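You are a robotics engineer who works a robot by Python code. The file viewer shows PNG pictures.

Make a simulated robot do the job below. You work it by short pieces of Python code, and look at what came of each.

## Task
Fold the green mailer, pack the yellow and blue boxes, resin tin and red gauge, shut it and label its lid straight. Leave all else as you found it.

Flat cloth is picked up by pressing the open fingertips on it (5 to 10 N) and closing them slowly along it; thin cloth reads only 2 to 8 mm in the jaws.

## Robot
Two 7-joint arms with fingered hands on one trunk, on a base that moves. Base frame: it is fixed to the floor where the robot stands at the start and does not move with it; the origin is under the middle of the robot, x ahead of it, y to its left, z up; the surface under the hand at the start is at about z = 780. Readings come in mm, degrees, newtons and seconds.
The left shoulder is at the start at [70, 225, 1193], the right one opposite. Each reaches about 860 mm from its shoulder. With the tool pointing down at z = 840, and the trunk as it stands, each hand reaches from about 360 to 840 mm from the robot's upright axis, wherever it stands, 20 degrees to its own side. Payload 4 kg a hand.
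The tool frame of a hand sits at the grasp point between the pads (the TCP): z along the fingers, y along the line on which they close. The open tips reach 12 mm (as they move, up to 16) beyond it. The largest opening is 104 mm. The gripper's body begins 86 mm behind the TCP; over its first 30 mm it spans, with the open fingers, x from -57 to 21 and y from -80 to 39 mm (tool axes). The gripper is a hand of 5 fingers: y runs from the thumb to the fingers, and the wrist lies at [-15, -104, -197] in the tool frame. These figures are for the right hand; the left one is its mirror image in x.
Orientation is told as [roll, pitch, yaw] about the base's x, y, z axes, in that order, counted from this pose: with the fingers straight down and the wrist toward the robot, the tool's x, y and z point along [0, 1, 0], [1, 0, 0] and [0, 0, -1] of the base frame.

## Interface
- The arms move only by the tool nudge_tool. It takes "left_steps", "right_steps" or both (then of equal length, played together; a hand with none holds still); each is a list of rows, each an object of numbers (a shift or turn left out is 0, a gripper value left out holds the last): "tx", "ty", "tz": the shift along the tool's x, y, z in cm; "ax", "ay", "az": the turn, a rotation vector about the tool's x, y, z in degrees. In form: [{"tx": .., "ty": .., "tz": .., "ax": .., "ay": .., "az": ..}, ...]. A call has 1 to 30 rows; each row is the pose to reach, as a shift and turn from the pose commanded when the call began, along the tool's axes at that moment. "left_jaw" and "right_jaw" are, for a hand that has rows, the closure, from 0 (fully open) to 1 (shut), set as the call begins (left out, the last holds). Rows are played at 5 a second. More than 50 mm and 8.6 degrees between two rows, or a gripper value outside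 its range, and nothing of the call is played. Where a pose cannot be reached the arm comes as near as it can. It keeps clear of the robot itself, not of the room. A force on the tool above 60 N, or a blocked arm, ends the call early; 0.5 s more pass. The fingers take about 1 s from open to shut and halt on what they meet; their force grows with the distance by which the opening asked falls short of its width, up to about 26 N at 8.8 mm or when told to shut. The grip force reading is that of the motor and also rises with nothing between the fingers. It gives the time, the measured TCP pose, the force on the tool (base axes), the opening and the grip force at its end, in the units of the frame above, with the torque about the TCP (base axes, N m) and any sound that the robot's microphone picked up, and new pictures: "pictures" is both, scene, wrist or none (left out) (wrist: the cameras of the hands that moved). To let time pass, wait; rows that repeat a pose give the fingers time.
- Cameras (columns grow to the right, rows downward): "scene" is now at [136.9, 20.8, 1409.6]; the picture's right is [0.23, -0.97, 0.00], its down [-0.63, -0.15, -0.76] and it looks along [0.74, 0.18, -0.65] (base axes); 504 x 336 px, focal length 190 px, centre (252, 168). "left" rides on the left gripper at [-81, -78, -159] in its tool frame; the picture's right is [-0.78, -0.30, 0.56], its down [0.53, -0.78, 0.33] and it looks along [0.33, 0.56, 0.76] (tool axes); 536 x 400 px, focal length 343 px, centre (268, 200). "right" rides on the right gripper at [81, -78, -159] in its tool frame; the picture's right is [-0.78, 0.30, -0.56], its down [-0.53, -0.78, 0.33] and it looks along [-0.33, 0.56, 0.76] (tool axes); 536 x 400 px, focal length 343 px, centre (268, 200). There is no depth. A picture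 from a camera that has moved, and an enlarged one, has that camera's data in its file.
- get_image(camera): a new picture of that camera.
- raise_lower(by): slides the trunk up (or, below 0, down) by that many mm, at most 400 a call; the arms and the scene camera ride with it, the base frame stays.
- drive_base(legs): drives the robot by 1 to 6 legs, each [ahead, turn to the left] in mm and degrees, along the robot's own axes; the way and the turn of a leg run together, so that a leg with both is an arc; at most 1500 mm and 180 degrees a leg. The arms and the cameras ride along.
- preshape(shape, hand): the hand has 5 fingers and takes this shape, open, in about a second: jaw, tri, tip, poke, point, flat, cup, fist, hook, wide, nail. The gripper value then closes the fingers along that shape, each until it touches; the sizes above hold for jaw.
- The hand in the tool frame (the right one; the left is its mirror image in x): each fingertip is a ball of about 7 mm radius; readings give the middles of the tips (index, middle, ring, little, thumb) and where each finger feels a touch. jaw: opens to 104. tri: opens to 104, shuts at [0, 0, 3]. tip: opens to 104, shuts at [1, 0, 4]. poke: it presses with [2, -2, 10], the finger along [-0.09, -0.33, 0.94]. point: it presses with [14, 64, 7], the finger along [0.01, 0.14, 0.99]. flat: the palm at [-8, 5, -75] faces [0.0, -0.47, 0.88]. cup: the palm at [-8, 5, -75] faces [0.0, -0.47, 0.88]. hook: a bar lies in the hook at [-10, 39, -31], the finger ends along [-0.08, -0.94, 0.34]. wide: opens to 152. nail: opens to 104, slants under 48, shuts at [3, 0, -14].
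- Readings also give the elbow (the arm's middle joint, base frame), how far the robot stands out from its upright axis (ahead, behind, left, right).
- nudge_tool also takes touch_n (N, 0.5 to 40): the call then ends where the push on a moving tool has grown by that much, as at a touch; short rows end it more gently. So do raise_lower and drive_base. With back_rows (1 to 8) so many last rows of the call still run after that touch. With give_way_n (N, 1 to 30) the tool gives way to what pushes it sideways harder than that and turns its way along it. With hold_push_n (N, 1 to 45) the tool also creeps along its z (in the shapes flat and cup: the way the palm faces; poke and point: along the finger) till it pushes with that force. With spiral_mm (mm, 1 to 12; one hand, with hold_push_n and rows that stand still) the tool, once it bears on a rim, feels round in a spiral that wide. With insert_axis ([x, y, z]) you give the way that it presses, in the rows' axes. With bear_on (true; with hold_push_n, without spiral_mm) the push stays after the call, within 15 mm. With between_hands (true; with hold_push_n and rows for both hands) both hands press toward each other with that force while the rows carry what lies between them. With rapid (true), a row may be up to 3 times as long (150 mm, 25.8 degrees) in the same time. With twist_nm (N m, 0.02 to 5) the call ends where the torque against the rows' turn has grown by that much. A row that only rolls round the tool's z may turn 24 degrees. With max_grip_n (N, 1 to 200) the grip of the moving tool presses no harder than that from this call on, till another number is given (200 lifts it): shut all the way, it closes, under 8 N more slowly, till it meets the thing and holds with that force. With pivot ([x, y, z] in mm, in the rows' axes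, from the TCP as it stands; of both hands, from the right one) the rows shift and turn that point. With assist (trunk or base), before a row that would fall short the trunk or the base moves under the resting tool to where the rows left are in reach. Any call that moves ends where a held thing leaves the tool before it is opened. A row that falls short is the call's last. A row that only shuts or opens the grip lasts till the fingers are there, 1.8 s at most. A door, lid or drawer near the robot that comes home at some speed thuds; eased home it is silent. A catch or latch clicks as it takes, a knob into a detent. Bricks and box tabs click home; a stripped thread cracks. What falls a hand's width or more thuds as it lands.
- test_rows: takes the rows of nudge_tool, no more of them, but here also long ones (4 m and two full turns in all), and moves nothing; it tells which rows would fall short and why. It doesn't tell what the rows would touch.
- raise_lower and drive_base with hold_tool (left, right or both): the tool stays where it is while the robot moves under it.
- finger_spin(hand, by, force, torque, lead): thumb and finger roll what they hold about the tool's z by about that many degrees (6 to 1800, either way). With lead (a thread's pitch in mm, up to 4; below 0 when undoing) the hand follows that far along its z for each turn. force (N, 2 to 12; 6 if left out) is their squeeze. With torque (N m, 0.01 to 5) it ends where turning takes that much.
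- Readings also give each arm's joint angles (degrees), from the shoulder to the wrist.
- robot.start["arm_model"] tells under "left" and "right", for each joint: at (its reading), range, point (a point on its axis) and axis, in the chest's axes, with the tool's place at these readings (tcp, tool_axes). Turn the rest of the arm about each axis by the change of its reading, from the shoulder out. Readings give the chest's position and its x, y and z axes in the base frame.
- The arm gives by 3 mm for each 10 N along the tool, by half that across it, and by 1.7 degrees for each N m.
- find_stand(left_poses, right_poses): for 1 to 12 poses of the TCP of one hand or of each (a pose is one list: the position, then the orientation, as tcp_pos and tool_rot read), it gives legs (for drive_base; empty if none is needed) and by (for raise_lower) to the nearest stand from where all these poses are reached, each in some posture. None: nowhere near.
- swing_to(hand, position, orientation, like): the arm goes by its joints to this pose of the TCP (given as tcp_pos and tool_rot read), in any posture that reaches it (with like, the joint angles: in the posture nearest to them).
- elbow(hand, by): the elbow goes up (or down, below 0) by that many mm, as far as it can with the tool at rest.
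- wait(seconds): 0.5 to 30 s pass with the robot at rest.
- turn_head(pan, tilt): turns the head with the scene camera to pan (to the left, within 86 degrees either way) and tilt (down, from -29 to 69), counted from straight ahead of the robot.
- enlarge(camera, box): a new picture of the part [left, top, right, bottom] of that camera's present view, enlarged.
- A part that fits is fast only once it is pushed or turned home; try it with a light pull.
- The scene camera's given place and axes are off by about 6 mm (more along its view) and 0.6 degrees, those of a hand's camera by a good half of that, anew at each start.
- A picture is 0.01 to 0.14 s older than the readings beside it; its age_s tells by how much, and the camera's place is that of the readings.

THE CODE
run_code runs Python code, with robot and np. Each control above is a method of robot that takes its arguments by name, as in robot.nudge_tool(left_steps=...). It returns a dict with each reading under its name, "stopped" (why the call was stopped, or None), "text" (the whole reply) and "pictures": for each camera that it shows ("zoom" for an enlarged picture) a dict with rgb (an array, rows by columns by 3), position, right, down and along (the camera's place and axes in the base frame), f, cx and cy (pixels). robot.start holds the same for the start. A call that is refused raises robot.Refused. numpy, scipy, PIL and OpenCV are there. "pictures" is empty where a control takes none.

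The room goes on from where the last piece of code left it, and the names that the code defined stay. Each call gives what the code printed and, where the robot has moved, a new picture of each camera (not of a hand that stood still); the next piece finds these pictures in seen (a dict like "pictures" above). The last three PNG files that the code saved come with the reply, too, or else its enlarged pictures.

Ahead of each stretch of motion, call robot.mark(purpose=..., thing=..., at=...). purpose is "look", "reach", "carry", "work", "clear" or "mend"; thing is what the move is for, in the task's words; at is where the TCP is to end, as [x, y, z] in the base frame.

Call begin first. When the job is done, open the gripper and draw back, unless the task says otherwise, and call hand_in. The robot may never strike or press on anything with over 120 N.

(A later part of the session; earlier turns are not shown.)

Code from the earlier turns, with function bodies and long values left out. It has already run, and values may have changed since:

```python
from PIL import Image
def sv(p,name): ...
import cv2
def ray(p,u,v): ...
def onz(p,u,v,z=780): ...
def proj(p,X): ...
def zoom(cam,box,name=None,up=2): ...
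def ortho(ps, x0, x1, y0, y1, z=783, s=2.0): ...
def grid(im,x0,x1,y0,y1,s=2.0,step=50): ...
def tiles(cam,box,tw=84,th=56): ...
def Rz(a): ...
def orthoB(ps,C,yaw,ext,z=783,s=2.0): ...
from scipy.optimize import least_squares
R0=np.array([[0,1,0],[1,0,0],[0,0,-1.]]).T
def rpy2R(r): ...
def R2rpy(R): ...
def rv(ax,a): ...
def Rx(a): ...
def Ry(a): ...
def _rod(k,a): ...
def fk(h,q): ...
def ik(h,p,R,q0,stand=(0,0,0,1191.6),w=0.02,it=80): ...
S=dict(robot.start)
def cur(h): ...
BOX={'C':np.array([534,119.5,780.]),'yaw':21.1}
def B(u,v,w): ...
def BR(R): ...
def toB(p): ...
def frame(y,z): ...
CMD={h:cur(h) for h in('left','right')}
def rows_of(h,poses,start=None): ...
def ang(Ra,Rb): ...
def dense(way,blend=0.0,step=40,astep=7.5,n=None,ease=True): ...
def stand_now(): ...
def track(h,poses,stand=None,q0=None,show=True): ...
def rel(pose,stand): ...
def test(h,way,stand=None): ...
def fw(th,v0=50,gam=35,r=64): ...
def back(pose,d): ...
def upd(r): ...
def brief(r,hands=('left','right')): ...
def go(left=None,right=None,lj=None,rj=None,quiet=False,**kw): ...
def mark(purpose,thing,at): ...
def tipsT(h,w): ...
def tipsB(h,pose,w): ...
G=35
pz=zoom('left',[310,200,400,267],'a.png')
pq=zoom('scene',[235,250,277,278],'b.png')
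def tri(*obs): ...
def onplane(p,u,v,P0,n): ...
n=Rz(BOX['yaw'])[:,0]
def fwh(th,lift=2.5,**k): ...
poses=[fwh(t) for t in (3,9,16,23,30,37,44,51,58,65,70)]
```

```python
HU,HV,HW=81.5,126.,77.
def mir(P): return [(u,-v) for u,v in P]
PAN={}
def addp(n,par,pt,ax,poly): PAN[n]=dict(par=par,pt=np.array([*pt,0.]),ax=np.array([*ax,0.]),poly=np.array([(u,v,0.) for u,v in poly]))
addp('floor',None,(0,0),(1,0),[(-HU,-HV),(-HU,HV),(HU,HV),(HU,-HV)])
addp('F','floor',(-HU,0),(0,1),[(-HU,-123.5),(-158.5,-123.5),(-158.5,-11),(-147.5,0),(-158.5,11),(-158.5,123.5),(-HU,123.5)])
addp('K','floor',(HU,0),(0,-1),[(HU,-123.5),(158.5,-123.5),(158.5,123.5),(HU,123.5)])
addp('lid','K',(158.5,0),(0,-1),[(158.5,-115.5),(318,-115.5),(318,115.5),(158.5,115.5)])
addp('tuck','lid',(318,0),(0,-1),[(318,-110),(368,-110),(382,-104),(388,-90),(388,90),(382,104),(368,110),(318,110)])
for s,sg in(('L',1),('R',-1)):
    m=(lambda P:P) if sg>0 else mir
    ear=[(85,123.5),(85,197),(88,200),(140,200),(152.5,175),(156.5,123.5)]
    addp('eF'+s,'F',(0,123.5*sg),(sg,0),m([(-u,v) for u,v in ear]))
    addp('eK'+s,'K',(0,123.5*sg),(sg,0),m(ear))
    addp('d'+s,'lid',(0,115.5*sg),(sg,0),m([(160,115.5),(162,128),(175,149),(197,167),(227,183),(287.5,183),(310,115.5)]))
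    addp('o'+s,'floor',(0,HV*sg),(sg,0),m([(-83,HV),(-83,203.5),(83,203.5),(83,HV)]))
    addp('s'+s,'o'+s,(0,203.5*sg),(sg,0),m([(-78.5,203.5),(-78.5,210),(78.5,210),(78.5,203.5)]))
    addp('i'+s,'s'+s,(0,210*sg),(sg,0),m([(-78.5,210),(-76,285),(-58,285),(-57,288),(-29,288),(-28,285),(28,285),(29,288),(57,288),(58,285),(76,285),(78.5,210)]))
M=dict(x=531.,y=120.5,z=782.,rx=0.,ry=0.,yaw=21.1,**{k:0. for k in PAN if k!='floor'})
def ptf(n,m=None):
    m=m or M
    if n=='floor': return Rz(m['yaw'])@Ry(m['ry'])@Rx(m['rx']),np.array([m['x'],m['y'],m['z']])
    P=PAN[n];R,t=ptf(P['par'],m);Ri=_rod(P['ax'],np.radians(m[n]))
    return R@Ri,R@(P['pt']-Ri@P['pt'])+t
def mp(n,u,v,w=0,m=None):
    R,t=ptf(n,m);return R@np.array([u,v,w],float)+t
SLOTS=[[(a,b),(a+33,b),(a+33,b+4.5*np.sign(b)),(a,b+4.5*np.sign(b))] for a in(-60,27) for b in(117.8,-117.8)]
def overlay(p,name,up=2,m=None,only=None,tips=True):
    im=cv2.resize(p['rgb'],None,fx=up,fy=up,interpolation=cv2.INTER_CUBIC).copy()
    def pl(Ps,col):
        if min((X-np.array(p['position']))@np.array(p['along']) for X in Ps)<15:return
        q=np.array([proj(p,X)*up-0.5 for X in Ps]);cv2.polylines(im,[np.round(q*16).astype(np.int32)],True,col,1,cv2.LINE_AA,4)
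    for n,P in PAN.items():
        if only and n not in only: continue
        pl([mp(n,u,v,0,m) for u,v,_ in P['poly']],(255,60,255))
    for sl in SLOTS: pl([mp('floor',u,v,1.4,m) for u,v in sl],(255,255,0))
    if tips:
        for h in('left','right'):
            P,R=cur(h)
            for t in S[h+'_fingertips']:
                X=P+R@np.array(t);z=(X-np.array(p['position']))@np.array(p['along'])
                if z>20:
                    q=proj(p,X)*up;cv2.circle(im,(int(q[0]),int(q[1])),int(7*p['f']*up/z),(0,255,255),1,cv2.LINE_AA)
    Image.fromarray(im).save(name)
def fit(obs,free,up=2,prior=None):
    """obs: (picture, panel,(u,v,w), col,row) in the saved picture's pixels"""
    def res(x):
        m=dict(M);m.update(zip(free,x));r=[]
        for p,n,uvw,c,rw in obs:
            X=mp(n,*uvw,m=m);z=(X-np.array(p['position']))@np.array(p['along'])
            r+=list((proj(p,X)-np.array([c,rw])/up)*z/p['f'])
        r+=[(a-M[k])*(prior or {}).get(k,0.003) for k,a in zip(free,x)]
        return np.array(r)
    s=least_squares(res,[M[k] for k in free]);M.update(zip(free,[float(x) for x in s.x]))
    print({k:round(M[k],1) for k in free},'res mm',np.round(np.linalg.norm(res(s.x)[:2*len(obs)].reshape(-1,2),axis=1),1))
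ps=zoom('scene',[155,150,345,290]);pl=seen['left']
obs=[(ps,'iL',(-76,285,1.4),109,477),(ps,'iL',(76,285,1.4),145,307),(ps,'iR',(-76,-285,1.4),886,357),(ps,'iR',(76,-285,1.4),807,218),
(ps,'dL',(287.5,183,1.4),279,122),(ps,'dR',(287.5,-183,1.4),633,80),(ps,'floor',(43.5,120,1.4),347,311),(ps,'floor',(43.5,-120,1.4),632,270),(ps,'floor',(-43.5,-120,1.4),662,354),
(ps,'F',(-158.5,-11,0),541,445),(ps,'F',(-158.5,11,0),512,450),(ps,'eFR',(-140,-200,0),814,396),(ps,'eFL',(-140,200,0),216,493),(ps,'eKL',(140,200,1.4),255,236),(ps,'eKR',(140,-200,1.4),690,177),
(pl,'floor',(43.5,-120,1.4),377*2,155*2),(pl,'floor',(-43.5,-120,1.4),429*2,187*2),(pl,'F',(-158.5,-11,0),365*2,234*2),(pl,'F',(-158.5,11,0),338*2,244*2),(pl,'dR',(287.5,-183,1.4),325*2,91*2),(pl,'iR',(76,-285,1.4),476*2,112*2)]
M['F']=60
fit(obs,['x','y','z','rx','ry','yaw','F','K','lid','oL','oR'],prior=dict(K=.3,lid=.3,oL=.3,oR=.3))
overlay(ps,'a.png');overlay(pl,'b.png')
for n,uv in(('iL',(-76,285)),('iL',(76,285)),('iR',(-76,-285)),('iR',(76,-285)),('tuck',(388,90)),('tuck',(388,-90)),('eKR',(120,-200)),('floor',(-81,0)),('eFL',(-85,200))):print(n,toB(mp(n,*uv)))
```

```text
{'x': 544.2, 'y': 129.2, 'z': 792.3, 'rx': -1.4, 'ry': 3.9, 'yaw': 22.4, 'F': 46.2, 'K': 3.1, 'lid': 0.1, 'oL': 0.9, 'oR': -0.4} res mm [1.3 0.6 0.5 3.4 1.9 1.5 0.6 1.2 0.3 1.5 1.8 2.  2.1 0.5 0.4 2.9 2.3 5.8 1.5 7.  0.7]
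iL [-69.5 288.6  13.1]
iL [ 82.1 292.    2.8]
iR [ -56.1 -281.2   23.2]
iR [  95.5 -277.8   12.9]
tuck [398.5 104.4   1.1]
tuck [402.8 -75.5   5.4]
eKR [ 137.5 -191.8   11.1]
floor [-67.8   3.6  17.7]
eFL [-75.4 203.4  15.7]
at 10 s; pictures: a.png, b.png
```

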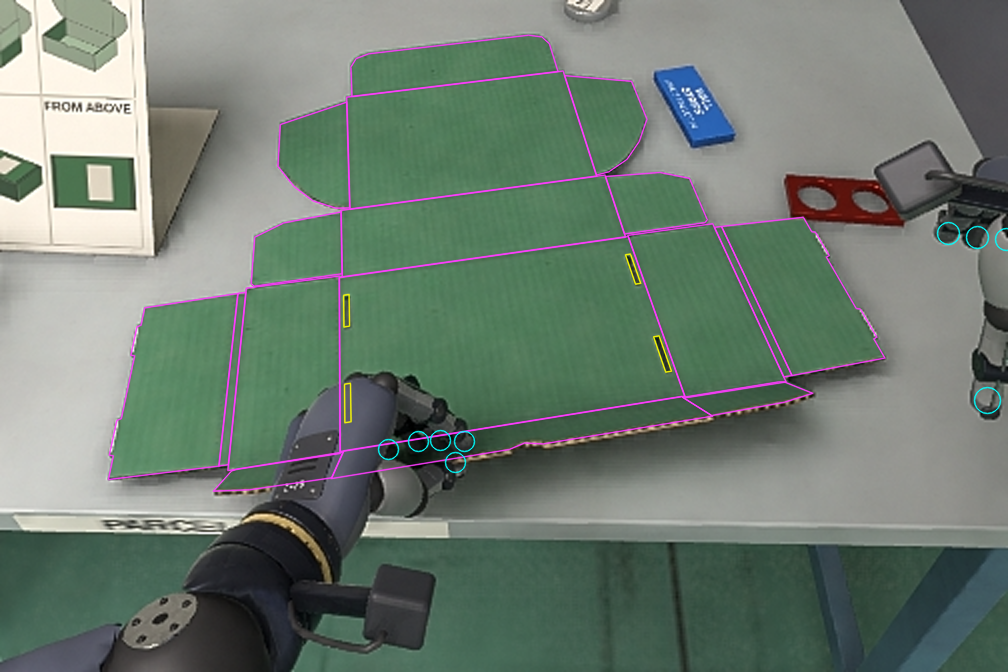

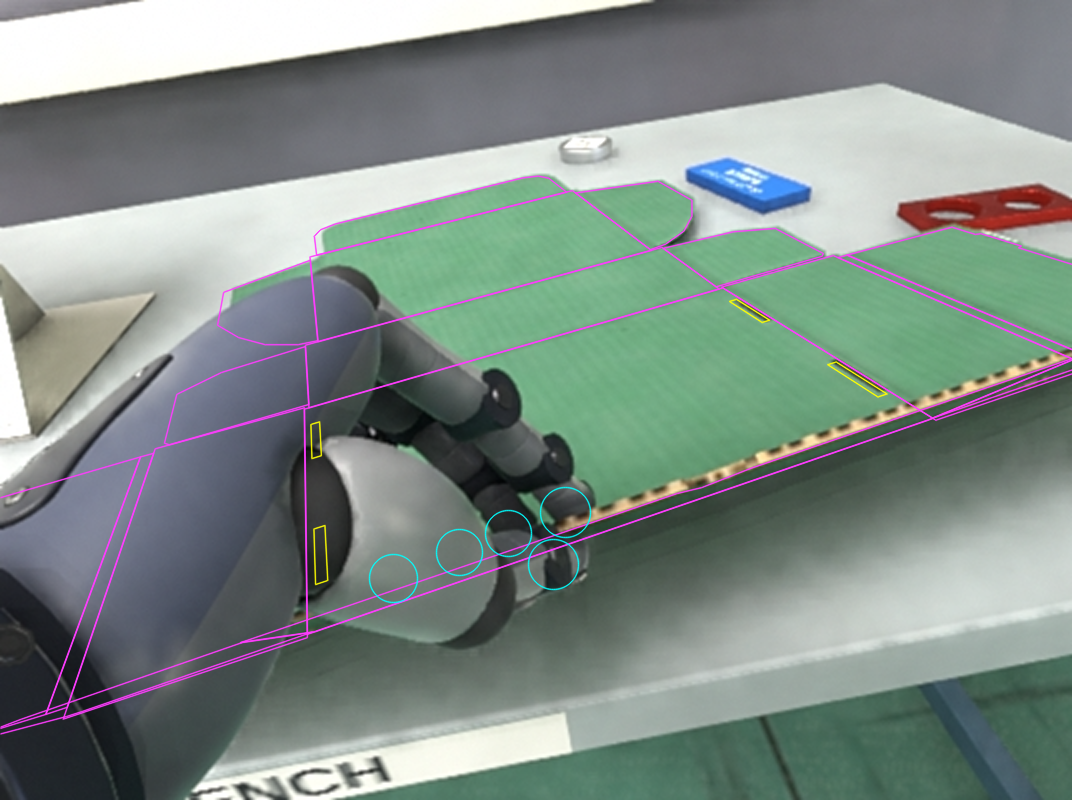

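```python
def setbox():
    BOX['C']=np.array([M['x'],M['y'],780.6]);BOX['yaw']=M['yaw']
setbox()
def down(yaw=0,pitch=0,roll=0):
    """tool orientation in box axes: yaw about up; pitch>0 tips the fingers toward tool +y; roll about tool y"""
    return BR(Rz(yaw)@R0@Rx(-pitch)@Ry(roll))
print(down(0,30)[:,2])
hold=(B(16,-52,13.5+22),down(45,1.5))
wayR=[CMD['right'],(hold[0]+[-10,-25,75],down(38,1.5)),hold]
pr_=dense(wayR,blend=0.8)
pl_=dense([CMD['left'],(CMD['left'][0]+[0,0,-14],CMD['left'][1])],n=len(pr_))
print(tipsB('right',hold,104));print(len(pr_))
test('right',pr_);track('right',pr_,show=4)
```

```text
[ 0.5  0.2 -0.9]
[[ 53.5  -6.   34. ]
 [ 65.6 -18.   33. ]
 [ 77.5 -30.1  37. ]
 [ 87.8 -41.   52. ]
 [-25.7 -93.7  32. ]]
12
every row is in reach
right fingertips at the last pose, as now bent (base frame): [[595.0, 144.0, 815.0], [612.0, 138.0, 814.0], [627.0, 132.0, 818.0], [640.0, 124.0, 837.0], [556.0, 34.0, 813.0]]
0 [  29.    7.  -15.  123.    7. -113.   16.] 0.2 0.0 elb [ 245. -259. -278.] wr [ 405. -171.  -27.]
4 [ 31.   3. -22. 109.  19. -98.   1.] 0.0 0.0 elb [ 256. -235. -273.] wr [ 454. -116.  -65.]
8 [ 39.  -3. -29.  86.  32. -85. -20.] 0.0 0.0 elb [ 289. -198. -246.] wr [ 521.  -47. -106.]
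11 [ 40.  -6. -32.  68.  38. -73. -35.] 0.0 0.0 elb [ 291. -179. -241.] wr [ 551.  -19. -181.]
at 10 s; pictures: scene
```

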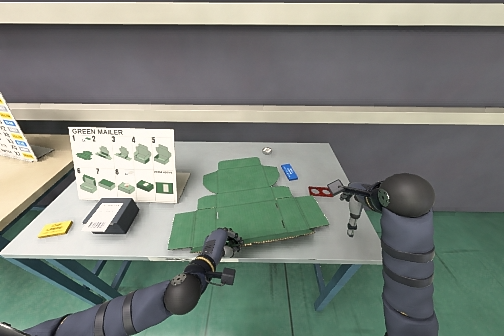

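```python
mark('reach','green mailer, floor',hold[0]-[0,0,22])
hold=(B(16,-52,13.5+12),down(45,1.5))
pr_=dense([CMD['right'],(hold[0]+[-10,-25,85],down(38,1.5)),hold],blend=0.8)
pl_=dense([CMD['left'],(CMD['left'][0]+[0,0,-14],CMD['left'][1])],n=len(pr_))
r=go(left=pl_,right=pr_)
mark('work','green mailer, floor',hold[0]-[0,0,12])
r=go(right=[CMD['right']]*8,hold_push_n=18,bear_on=True)
ps=zoom('scene',[155,150,345,290],'a.png')
```

```text
t 13.2 stopped: None
   left_force: [0.7, 0.4, 4.8]
   left_wrist_torque: [0.47, -0.26, -0.19]
   left_grip_width: 0.1
   left_grasp_force: 21.5
   left_fingertips: [[-4.0, 2.1, 3.0], [10.7, 4.5, 3.9], [26.7, 4.7, 0.0], [42.4, 3.0, -12.0], [0.0, -10.0, 3.7]]
   left_touch: [[-4.1, -2.0, 3.3], [14.7, 1.1, 8.4], [29.2, 1.1, 1.6], [44.5, -1.0, -8.8], [-1.5, -7.0, -3.0]]
   left_joint angles: [-6.4, 44.7, -44.8, 130.8, 146.3, 53.3, -76.4]
   right_force: [-0.2, -0.1, -0.2]
   right_wrist_torque: [0.02, 0.0, 0.01]
   right_grip_width: 103.8
   right_grasp_force: 0.0
   right_fingertips: [[6.3, 57.6, 3.0], [-11.4, 59.0, 3.5], [-27.5, 59.2, 0.7], [-42.8, 56.9, -18.6], [0.3, -59.0, 1.6]]
   right_joint angles: [47.1, 3.0, -51.1, 66.6, 52.9, -62.0, -26.0]
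   left joints allow a turn about the tool's z of: [330.0, -90.0]
   right joints allow a turn about the tool's z of: [80.0, -50.0]
   left tcpB [-115.9   48.3   51.4] cmd err [-0.6  1.1  1.9] 1.1
   right tcpB [ 17.2 -50.8  25.6] cmd err [1.2 1.2 0.1] 0.2
t 15.3 stopped: None
   right_force: [-2.0, -4.4, 18.4]
   right_mean force: [-0.65, -1.78, 10.67]
   right_still pressing with: 18
   right_wrist_torque: [0.01, -0.06, -0.05]
   right_grip_width: 103.1
   right_grasp_force: 0.0
   right_fingertips: [[6.3, 57.6, 3.0], [-11.7, 57.5, 3.9], [-27.5, 59.2, 0.7], [-42.8, 56.9, -18.6], [0.3, -60.1, 1.3]]
   right_touch: [-, [-7.9, 61.0, 11.9], -, -, [0.4, -60.8, 6.9]]
   right_joint angles: [46.1, 2.4, -51.2, 64.4, 52.6, -59.2, -27.9]
   right joints allow a turn about the tool's z of: [70.0, -40.0]
   right tcpB [ 18.  -50.1  12.5] cmd err [0. 0. 0.] 0.0
at 15 s; pictures: scene, right, left, a.png
```

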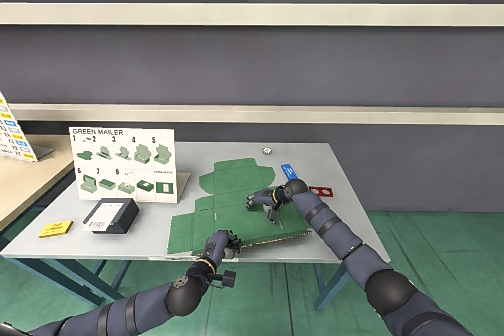

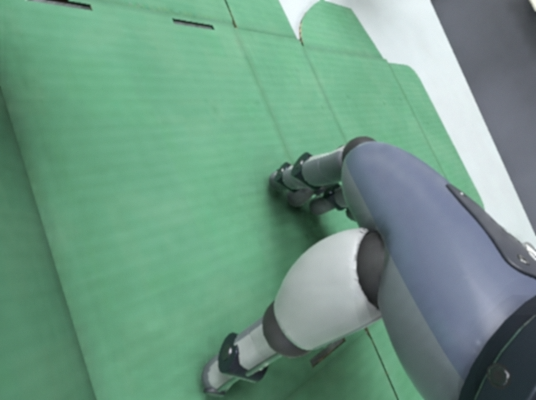

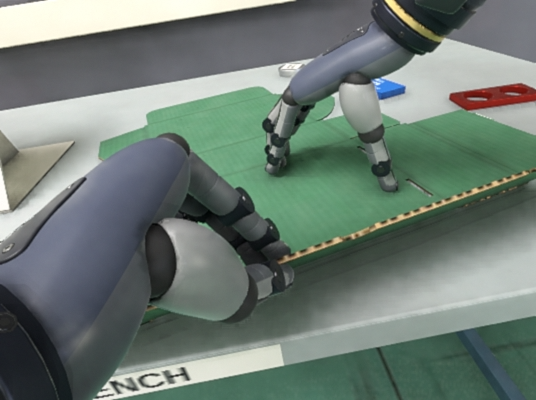

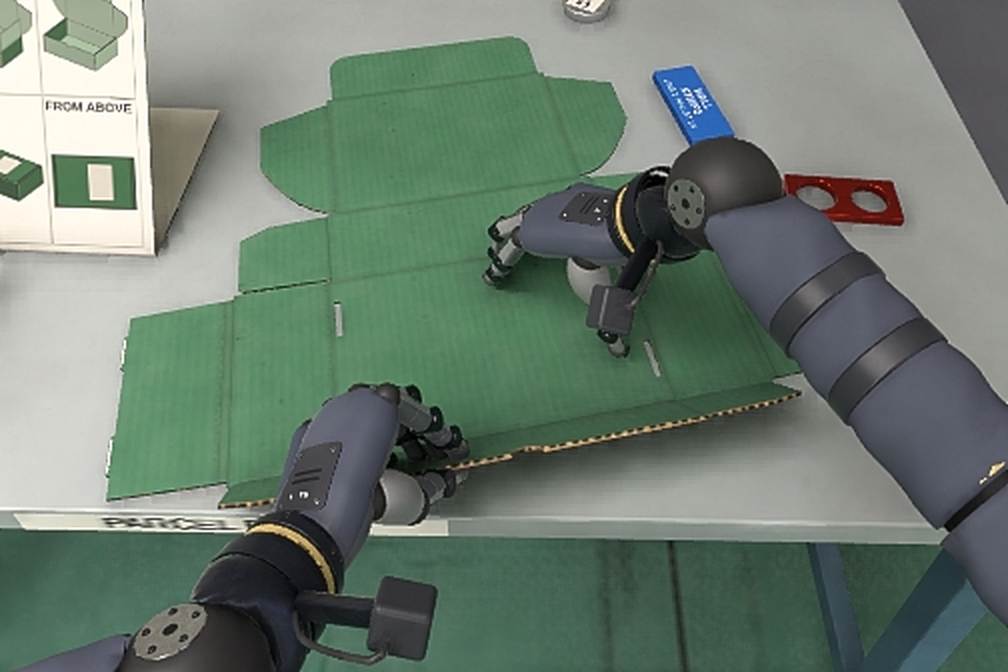

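```python
pl=seen['left'];pr=seen['right']
obs=[(ps,'iL',(-76,285,1.4),107,499),(ps,'iL',(76,285,1.4),131,319),
(ps,'dL',(287.5,183,1.4),261,128),(ps,'dR',(287.5,-183,1.4),612,83),(ps,'floor',(43.5,120,1.4),338,319),(ps,'floor',(-43.5,-120,1.4),653,358),
(ps,'F',(-158.5,-11,0),540,449),(ps,'F',(-158.5,11,0),511,454),(ps,'eFR',(-140,-200,0),801,393),(ps,'eFL',(-140,200,0),219,503),(ps,'eKL',(140,200,1.4),241,243),
(pl,'floor',(-43.5,-120,1.4),419*2,186*2),(pl,'F',(-158.5,-11,0),368*2,232*2),(pl,'F',(-158.5,11,0),341*2,242*2),(pl,'iR',(76,-285,1.4),460*2,111*2),
(pr,'floor',(43.5,120,1.4),193*2,23*2),(pr,'floor',(-43.5,120,1.4),63*2,4*2),(pr,'floor',(43.5,-120,1.4),328*2,352*2)]
M.update(z=782,rx=0,ry=0,K=0,lid=0,oL=0,oR=0)
fit(obs,['x','y','yaw','F'])
setbox()
overlay(ps,'a.png');overlay(pl,'b.png');overlay(pr,'c.png')
P,R=cur('left')
for t in S['left_fingertips']:
    X=toB(P+R@np.array(t));print(X,'r',np.hypot(X[0]+81.5,X[2]-1.4).round(1),'th',np.degrees(np.arctan2(X[2]-1.4,-(X[0]+81.5))).round(1))
P,R=cur('right')
for t in S['right_fingertips']: print(toB(P+R@np.array(t)))
```

```text
{'x': 544.2, 'y': 135.2, 'yaw': 24.9, 'F': 51.4} res mm [0.4 1.4 0.8 2.1 1.8 1.2 2.4 0.6 1.4 1.1 0.9 3.4 3.5 1.7 3.4 2.8 6.4 5. ]
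[-114.8   40.2   52.3] r 60.8 th 56.8
[-109.1   52.8   45. ] r 51.6 th 57.6
[-104.3   67.9   38.7] r 43.7 th 58.6
[-105.1   88.5   39.8] r 45.1 th 58.4
[-125.5   45.3   45.5] r 62.3 th 45.1
[ 51.7 -12.9  12. ]
[ 63.8 -26.3  11.2]
[ 75.5 -36.9  14.6]
[ 83.4 -50.3  33.9]
[-31.4 -96.4   8.6]
at 15 s; pictures: a.png, b.png, c.png
```

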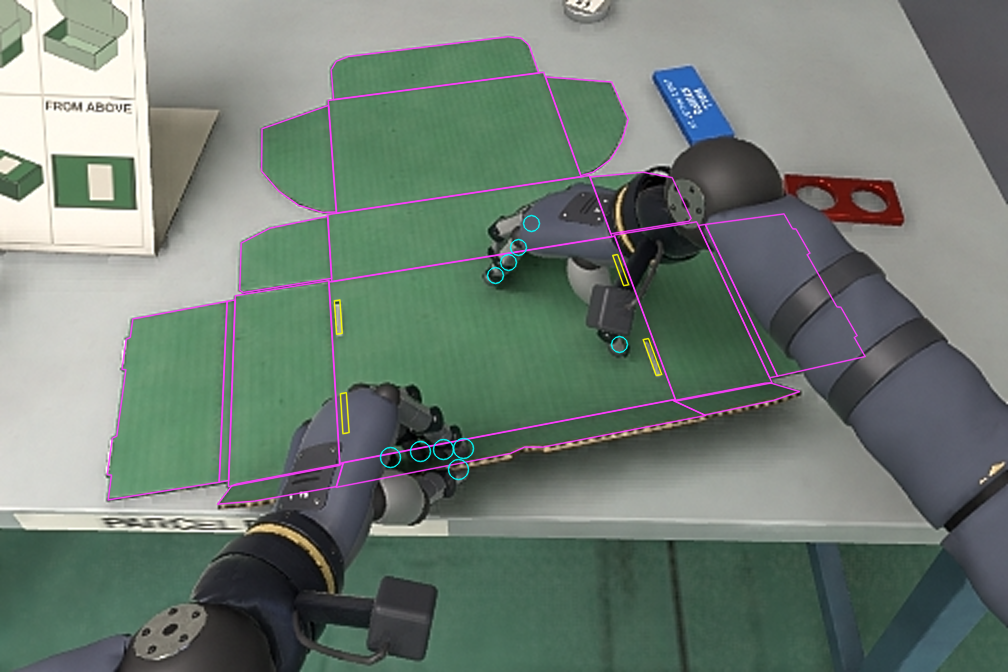

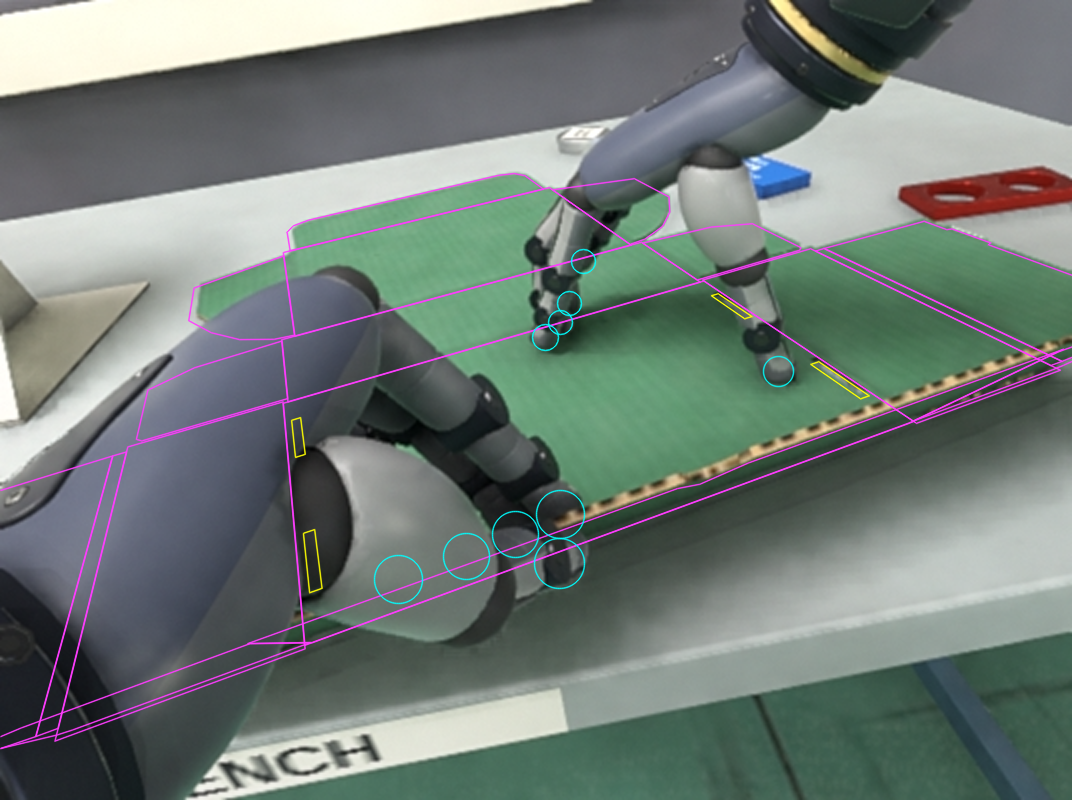

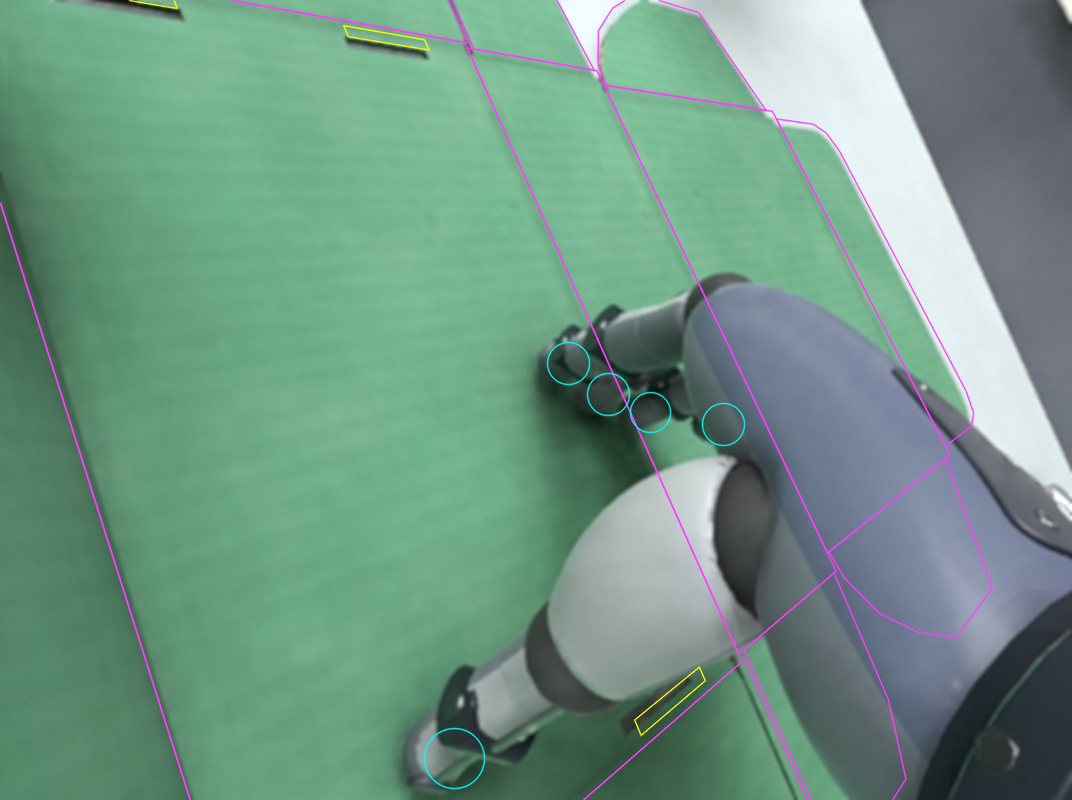

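```python
def pose_at(R,tp,wp): return np.array(wp,float)-R@np.array(tp,float),R
def fw_thumb(th,hand_th,r=58,v0=45,w=12,gam=35):
    t=np.radians(th);d=np.array([-np.cos(t),0,np.sin(t)]);n=np.array([np.sin(t),0,np.cos(t)])
    c=np.array([-HU,v0,1.4])+r*d-n*7.5
    return pose_at(fw(hand_th,gam=gam)[1],[0,-(w/2+7),3],B(*c))
ths=[54,60,68,76,84,92,100,107,112,115]
poses=[fw_thumb(t,np.interp(t,[54,115],[71,104])) for t in ths]
print([toB(p[0]) for p in poses[:2]],ang(poses[0][1],CMD['left'][1]))
test('left',poses)
mark('work','green mailer, front wall',poses[-1][0])
r=go(left=poses+[poses[-1]]*2,lj=0.885)
print(r['text'])
ps=zoom('scene',[155,150,345,290],'a.png')
```

```text
[array([-110.2,   46.7,   50.5]), array([-105.2,   46.7,   53.8])] 3.9296842589384164
left hand would fall short: row 4, 5, 6, 7, 8, 9, 10 (row 4: joint 5 at its end (1 is at the shoulder); short by 6.0 mm and 3.0 degrees; another posture of the arm reaches the last pose; with assist the robot looks for a place from which the rows are in reach)
left fingertips at the last pose, as now bent (base frame): [[482.0, 152.0, 836.0], [477.0, 164.0, 828.0], [470.0, 177.0, 820.0], [460.0, 195.0, 822.0], [469.0, 151.0, 837.0]]
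t 16.7 stopped: None
   left_force: [-2.9, -1.4, -0.9]
   left_wrist_torque: [0.02, -0.02, 0.02]
   left_grip_width: 12.7
   left_grasp_force: 0.1
   left_fingertips: [[-5.0, 13.8, 4.2], [10.5, 12.8, 4.0], [28.3, 14.3, 0.7], [42.0, 16.4, -13.3], [-1.3, -17.7, 4.5]]
   left_touch: [-, -, -, -, [-2.1, -14.4, -1.9]]
   left_joint angles: [13.5, 52.2, -58.7, 131.8, 163.7, 63.7, -66.2]
   left hand out of reach, approached as far as the arm can: row 4 (row 4: joint 5 at its end (1 is at the shoulder); short by 6.0 mm and 3.0 degrees)
   left joints allow a turn about the tool's z of: [340.0, 0.0]
   left tcpB [-100.2   47.2   57.3] cmd err [-49.6   0.5   0.9] 24.2
t: 16.7
left_tcp_pos: [433.5, 135.8, 837.9]
left_tool_rot: [-34.9, -10.2, 24.8]
left_force: [-2.9, -1.4, -0.9]
left_wrist_torque: [0.02, -0.02, 0.02]
left_grip_width: 12.7
left_grasp_force: 0.1
left_shape: jaw
left_fingertips: [[-5.0, 13.8, 4.2], [10.5, 12.8, 4.0], [28.3, 14.3, 0.7], [42.0, 16.4, -13.3], [-1.3, -17.7, 4.5]]
left_touch: [-, -, -, -, [-2.1, -14.4, -1.9]]
left_joint angles: [13.5, 52.2, -58.7, 131.8, 163.7, 63.7, -66.2]
left_elbow: [131.3, 478.0, 986.4]
left hand out of reach, approached as far as the arm can: row 4 (row 4: joint 5 at its end (1 is at the shoulder); short by 6.0 mm and 3.0 degrees)
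right_tcp_pos: [580.0, 91.6, 790.8]
right_tool_rot: [-0.4, -1.7, 67.2]
right_force: [0.3, 0.8, 16.5]
right_still pressing with: 18
right_wrist_torque: [-0.2, 0.02, -0.04]
right_grip_width: 98.9
right_grasp_force: 0.0
right_shape: jaw
right_fingertips: [[6.3, 57.6, 3.0], [-10.8, 63.9, 2.9], [-27.5, 59.2, 0.7], [-42.8, 56.9, -18.6], [0.1, -60.5, 1.4]]
right_touch: [-, [-8.5, 68.0, 9.9], -, -, [1.6, -61.5, 6.7]]
right_joint angles: [46.6, 1.8, -51.5, 63.4, 52.5, -59.7, -27.8]
right_elbow: [318.7, -220.3, 972.2]
left joints allow a turn about the tool's z of: [340.0, 0.0]
trunk travel left (down, up): [-688.0, 252.0]
robot x, y, heading: [-1.1, -0.7, 0.0]
stands out: [651.0, 270.0, 549.0, 308.0]
chest position: [-2.3, -0.8, 1193.3]
chest axes: [[1.0, 0.0002, 0.0023], [-0.0002, 1.0, 0.0003], [-0.0023, -0.0003, 1.0]]
head pan, tilt: [13.4, 40.6]
at 17 s; pictures: scene, left, a.png
```

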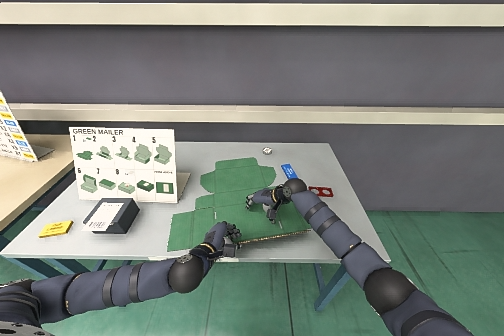

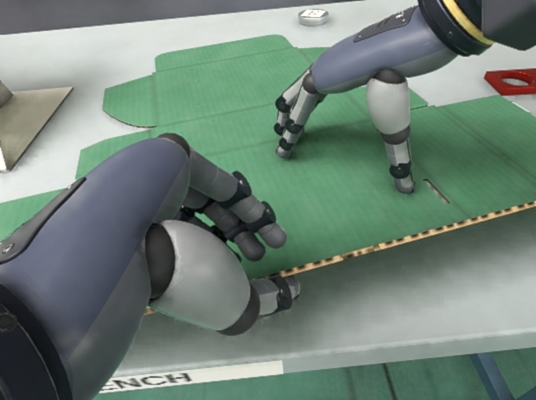

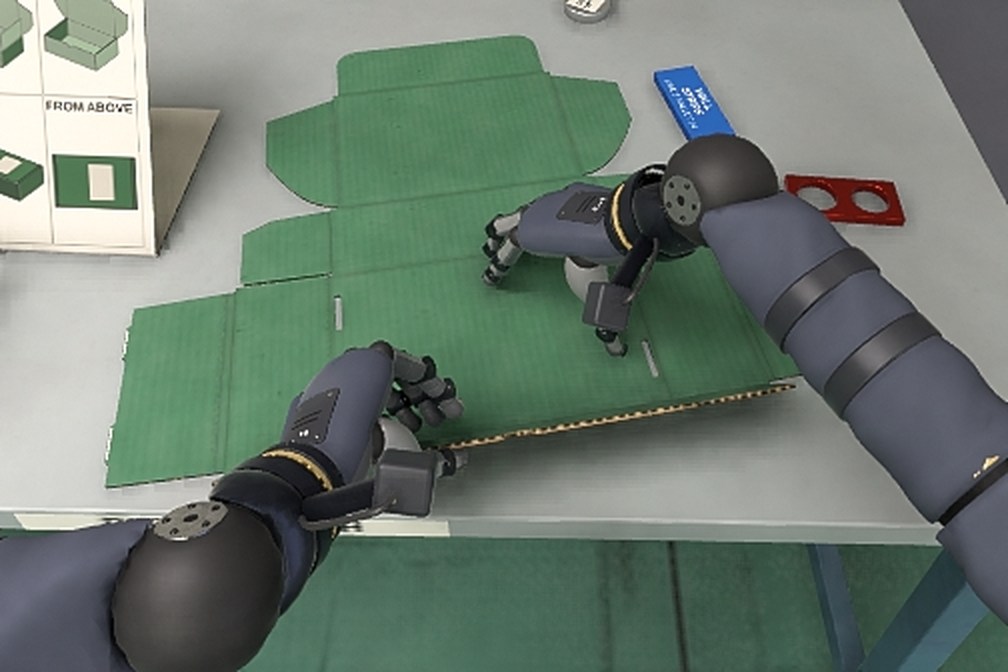

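```python
CMD['left']=cur('left')
def fails(h,poses):
    t=robot.test_rows(**{h+'_steps':rows_of(h,poses)})['text']
    return None if 'every row is in reach' in t else t.split('\n')[0]
_go=go
def go(left=None,right=None,force=False,**kw):
    if not force:
        for h,x in(('left',left),('right',right)):
            if x is not None:
                f=fails(h,x)
                if f: raise RuntimeError('NOT MOVED: '+f)
    r=_go(left=left,right=right,**kw)
    if 'out of reach' in r['text']:
        for h,x in(('left',left),('right',right)):
            if x is not None: CMD[h]=cur(h)
    return r
pl=seen['left']
obs=[(ps,'iL',(-76,285,1.4),106,486),(ps,'iL',(76,285,1.4),134,309),
(ps,'dL',(287.5,183,1.4),267,123),(ps,'dR',(287.5,-183,1.4),617,82),(ps,'floor',(43.5,120,1.4),339,312),(ps,'floor',(-43.5,-120,1.4),650,359),
(ps,'F',(-158.5,-11,0),535,429),(ps,'F',(-158.5,11,0),503,435),(ps,'eFR',(-140,-200,0),794,386),(ps,'eKL',(140,200,1.4),244,234),
(pl,'floor',(-43.5,-120,1.4),437*2,191*2),(pl,'F',(-158.5,-11,0),381*2,245*2),(pl,'F',(-158.5,11,0),352*2,253*2),(pl,'iR',(76,-285,1.4),492*2,95*2)]
fit(obs,['x','y','yaw','F']);setbox()
overlay(ps,'a.png')
def polar(h,hu=-HU,sg=-1):
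    P,R=cur(h)
    for t in S[h+'_fingertips']:
        X=toB(P+R@np.array(t));print(X,'r',np.hypot(X[0]-hu,X[2]-1.4).round(1),'th',np.degrees(np.arctan2(X[2]-1.4,sg*(X[0]-hu))).round(1))
polar('left')
for hend in (76,70,62):
    ths=[64,72,80,88,96,104,111,116]
    poses=[fw_thumb(t,np.interp(t,[64,116],[78,hend]),r=np.interp(t,[64,90],[62,55]),v0=44,w=36) for t in ths]
    print(hend,fails('left',poses))
```

```text
{'x': 547.4, 'y': 137.3, 'yaw': 24.0, 'F': 58.5} res mm [1.6 0.8 0.7 2.3 0.7 2.9 1.2 0.9 3.2 1.6 0.9 2.4 7.1 7.1]
[-90.9  38.6  59.2] r 58.5 th 80.7
[-90.6  51.4  50.4] r 49.9 th 79.5
[-88.   68.   43.3] r 42.4 th 81.2
[-86.8  87.2  47.3] r 46.2 th 83.4
[-121.5   41.    51.3] r 64.0 th 51.2
76 None
70 None
62 None
at 17 s; pictures: scene, a.png
```

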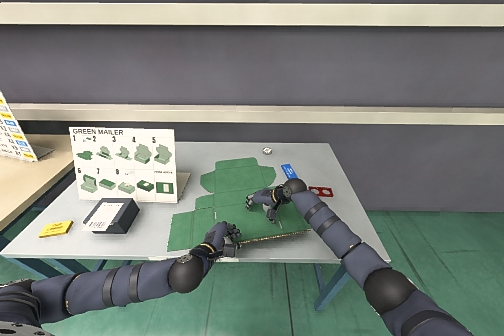

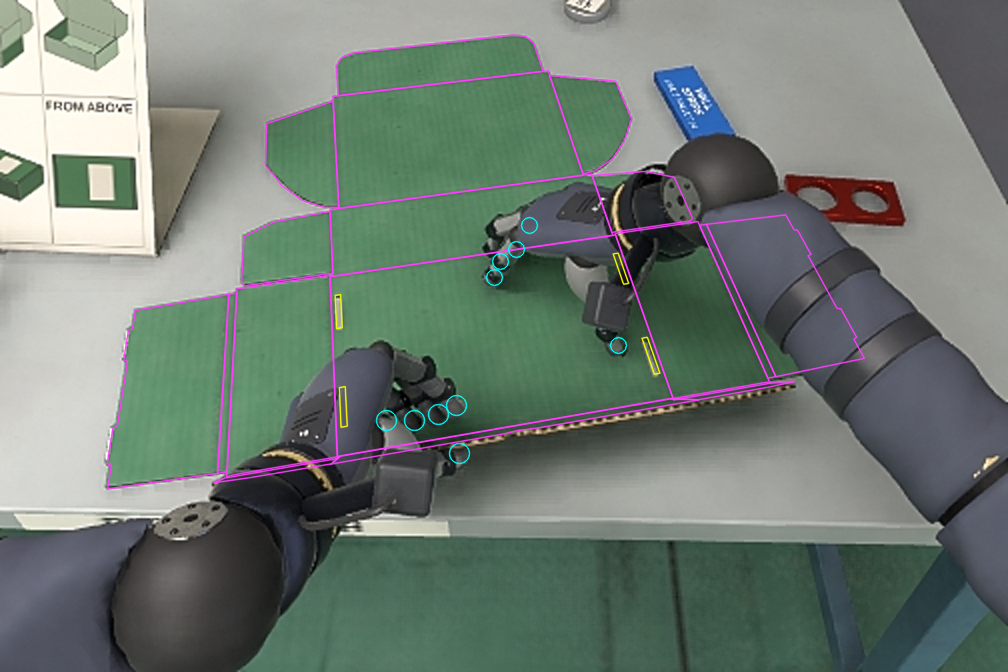

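```python
ths=[64,72,80,88,96,104,111,117,121]
poses=[fw_thumb(t,np.interp(t,[64,121],[78,75]),r=np.interp(t,[64,90],[62,56]),v0=42,w=38) for t in ths]
mark('work','green mailer, front wall',poses[-1][0])
r=go(left=poses+[poses[-1]]*2,lj=0.64)
print(S['right_force'],S['right_fingertips'],S['right_tcp_pos'])
polar('left')
ps=zoom('scene',[155,150,345,290],'a.png')
```

```text
t 19.5 stopped: None
   left_force: [-2.7, -2.9, 1.1]
   left_mean force: [-2.28, -2.29, 1.01]
   left_wrist_torque: [-0.02, 0.07, 0.06]
   left_grip_width: 36.7
   left_grasp_force: 0.1
   left_fingertips: [[-5.5, 25.7, 3.9], [11.3, 26.0, 4.1], [27.8, 26.3, 1.0], [41.6, 29.2, -12.4], [-0.5, -26.9, 2.9]]
   left_touch: [-, -, -, -, [2.8, -23.9, 7.5]]
   left_joint angles: [65.8, 56.4, -111.3, 123.5, 163.9, 62.4, -36.4]
   left joints allow a turn about the tool's z of: [320.0, 0.0]
   left tcpB [-35.4  45.   64.8] cmd err [-0.8  1.3  2.4] 0.2
[0.5, 2.1, 17.8] [[6.3, 57.6, 3.0], [-11.0, 59.5, 4.6], [-27.5, 59.2, 0.7], [-42.8, 56.9, -18.6], [1.1, -59.7, 1.1]] [579.6, 91.3, 792.5]
[-10.5  38.3  71.3] r 99.7 th 135.4
[-7.7 52.  61.9] r 95.4 th 140.6
[-5.7 67.3 55.3] r 93.0 th 144.6
[-3.7 86.3 59. ] r 96.8 th 143.5
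[-60.8  42.9  55.9] r 58.3 th 110.8
at 20 s; pictures: scene, left, a.png
```

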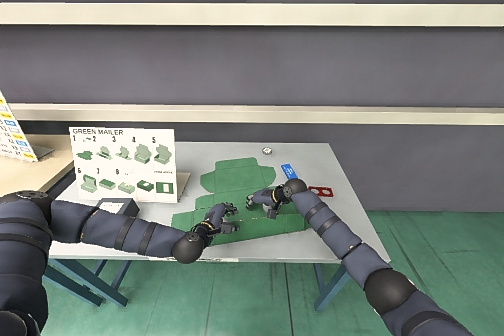

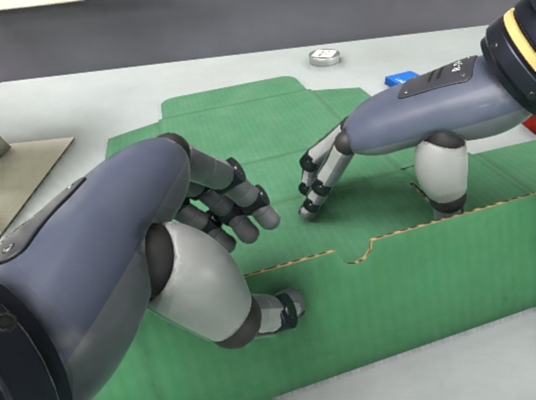

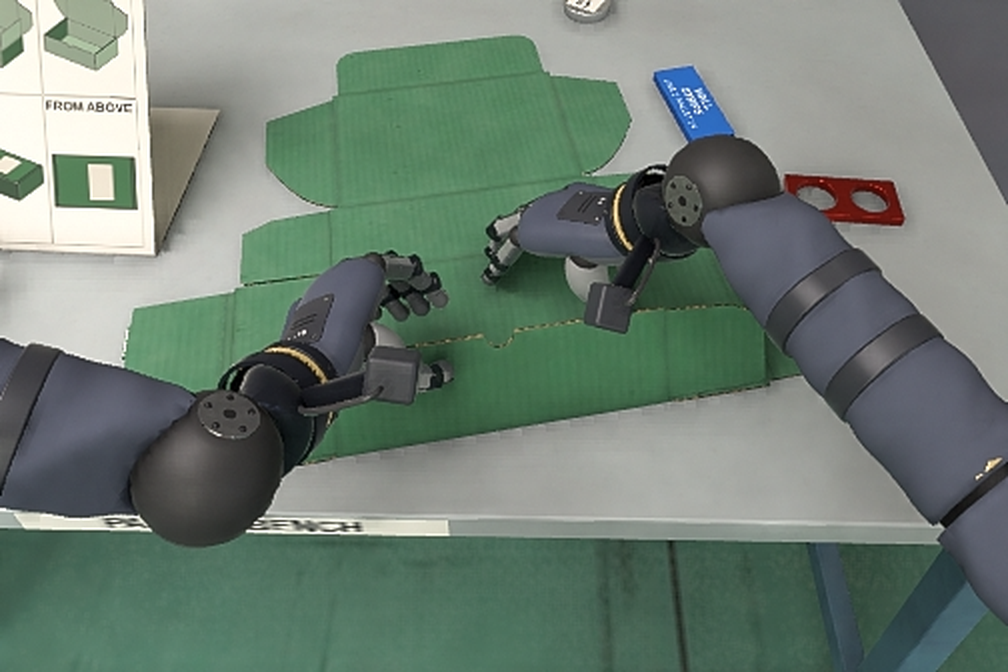

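```python
tgt=(B(-HU-2,42,57),fw(77,gam=35)[1])
poses=dense([CMD['left'],tgt],step=16,ease=False)
mark('work','green mailer, front wall',tgt[0])
r=go(left=poses)
polar('left')
ps=zoom('scene',[155,150,345,290],'a.png')
```

```text
t 21.4 stopped: None
   left_force: [-1.2, -0.6, 0.3]
   left_wrist_torque: [0.03, 0.03, 0.0]
   left_grip_width: 39.0
   left_grasp_force: 0.0
   left_fingertips: [[-5.5, 25.7, 3.9], [11.3, 26.0, 4.1], [27.8, 26.3, 1.0], [41.6, 29.2, -12.4], [-0.2, -29.0, 3.3]]
   left_touch: [-, -, -, -, [-0.7, -22.9, 2.0]]
   left_joint angles: [61.8, 54.8, -111.8, 128.5, 161.8, 69.6, -36.4]
   left joints allow a turn about the tool's z of: [330.0, 0.0]
   left tcpB [-78.7  42.5  58.2] cmd err [4.8 0.5 1.2] 0.5
[-53.7  35.8  64.1] r 68.6 th 113.9
[-51.2  49.5  54.7] r 61.3 th 119.7
[-49.3  64.9  48.1] r 56.7 th 124.6
[-47.3  83.8  51.8] r 60.9 th 124.2
[-106.3   40.4   49. ] r 53.6 th 62.4
at 21 s; pictures: scene, right, left, a.png
```

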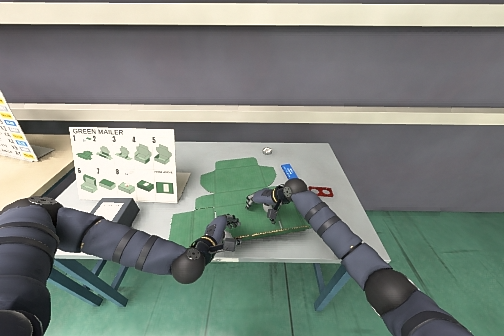

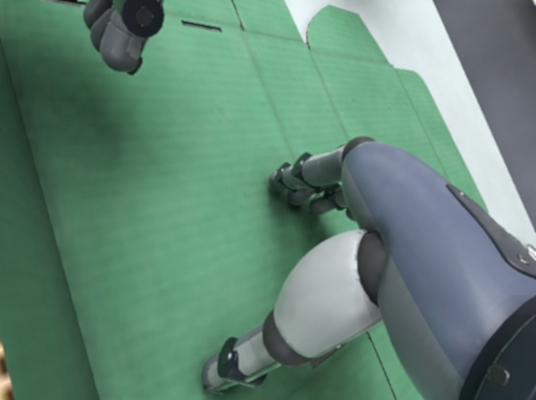

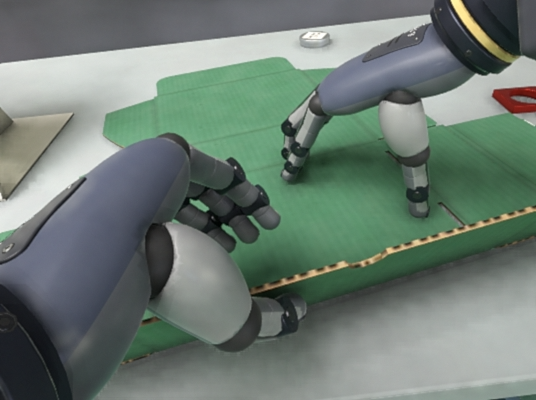

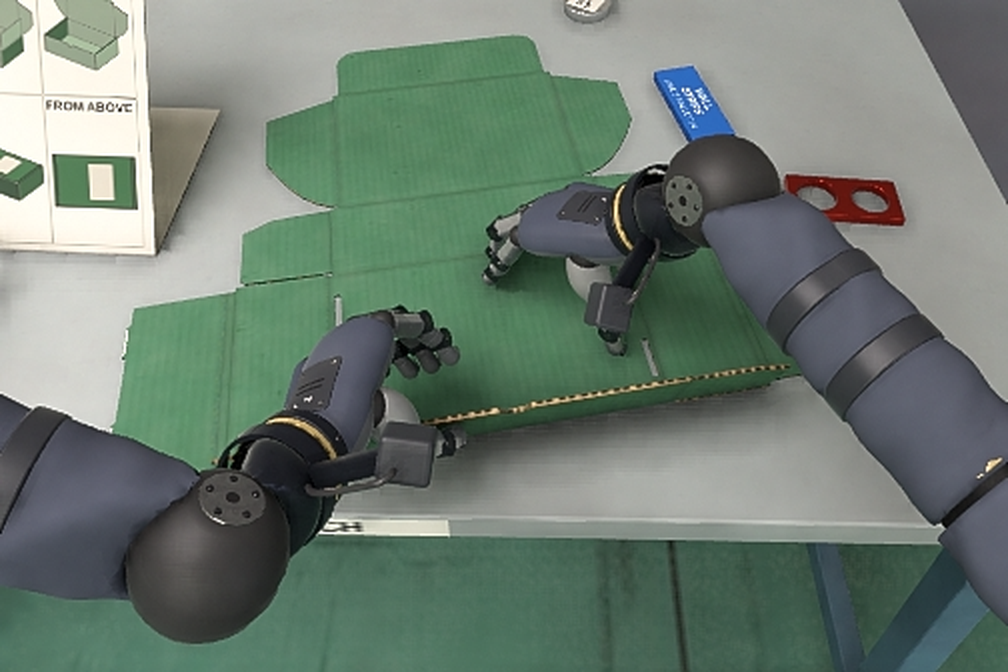

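```python
mark('clear','green mailer, front wall',CMD['left'][0])
r=go(left=[CMD['left']]*3,lj=0.0)
polar('left')
ps=zoom('scene',[155,150,345,290],'a.png')
```

```text
t 27.3 stopped: None
   left_force: [-0.6, -0.3, 0.6]
   left_mean force: [0.02, 0.05, 0.1]
   left_wrist_torque: [-0.01, -0.04, 0.02]
   left_grip_width: 94.5
   left_grasp_force: 0.1
   left_fingertips: [[-6.0, 58.7, 3.2], [11.0, 57.9, 3.3], [27.4, 58.3, 0.6], [42.1, 54.2, -18.2], [1.0, -59.9, 0.9]]
   left_joint angles: [61.8, 54.8, -111.7, 128.5, 161.8, 69.6, -36.4]
   left joints allow a turn about the tool's z of: [330.0, 0.0]
   left tcpB [-78.4  42.2  58.3] cmd err [5.1 0.2 1.3] 0.5
[-21.5  35.6  72.7] r 93.2 th 130.1
[-20.   49.5  63. ] r 87.0 th 134.9
[-18.   64.5  56.1] r 83.8 th 139.2
[-23.7  87.3  62. ] r 83.8 th 133.6
[-136.4   42.4   43.1] r 69.0 th 37.2
at 28 s; pictures: scene, left, a.png
```

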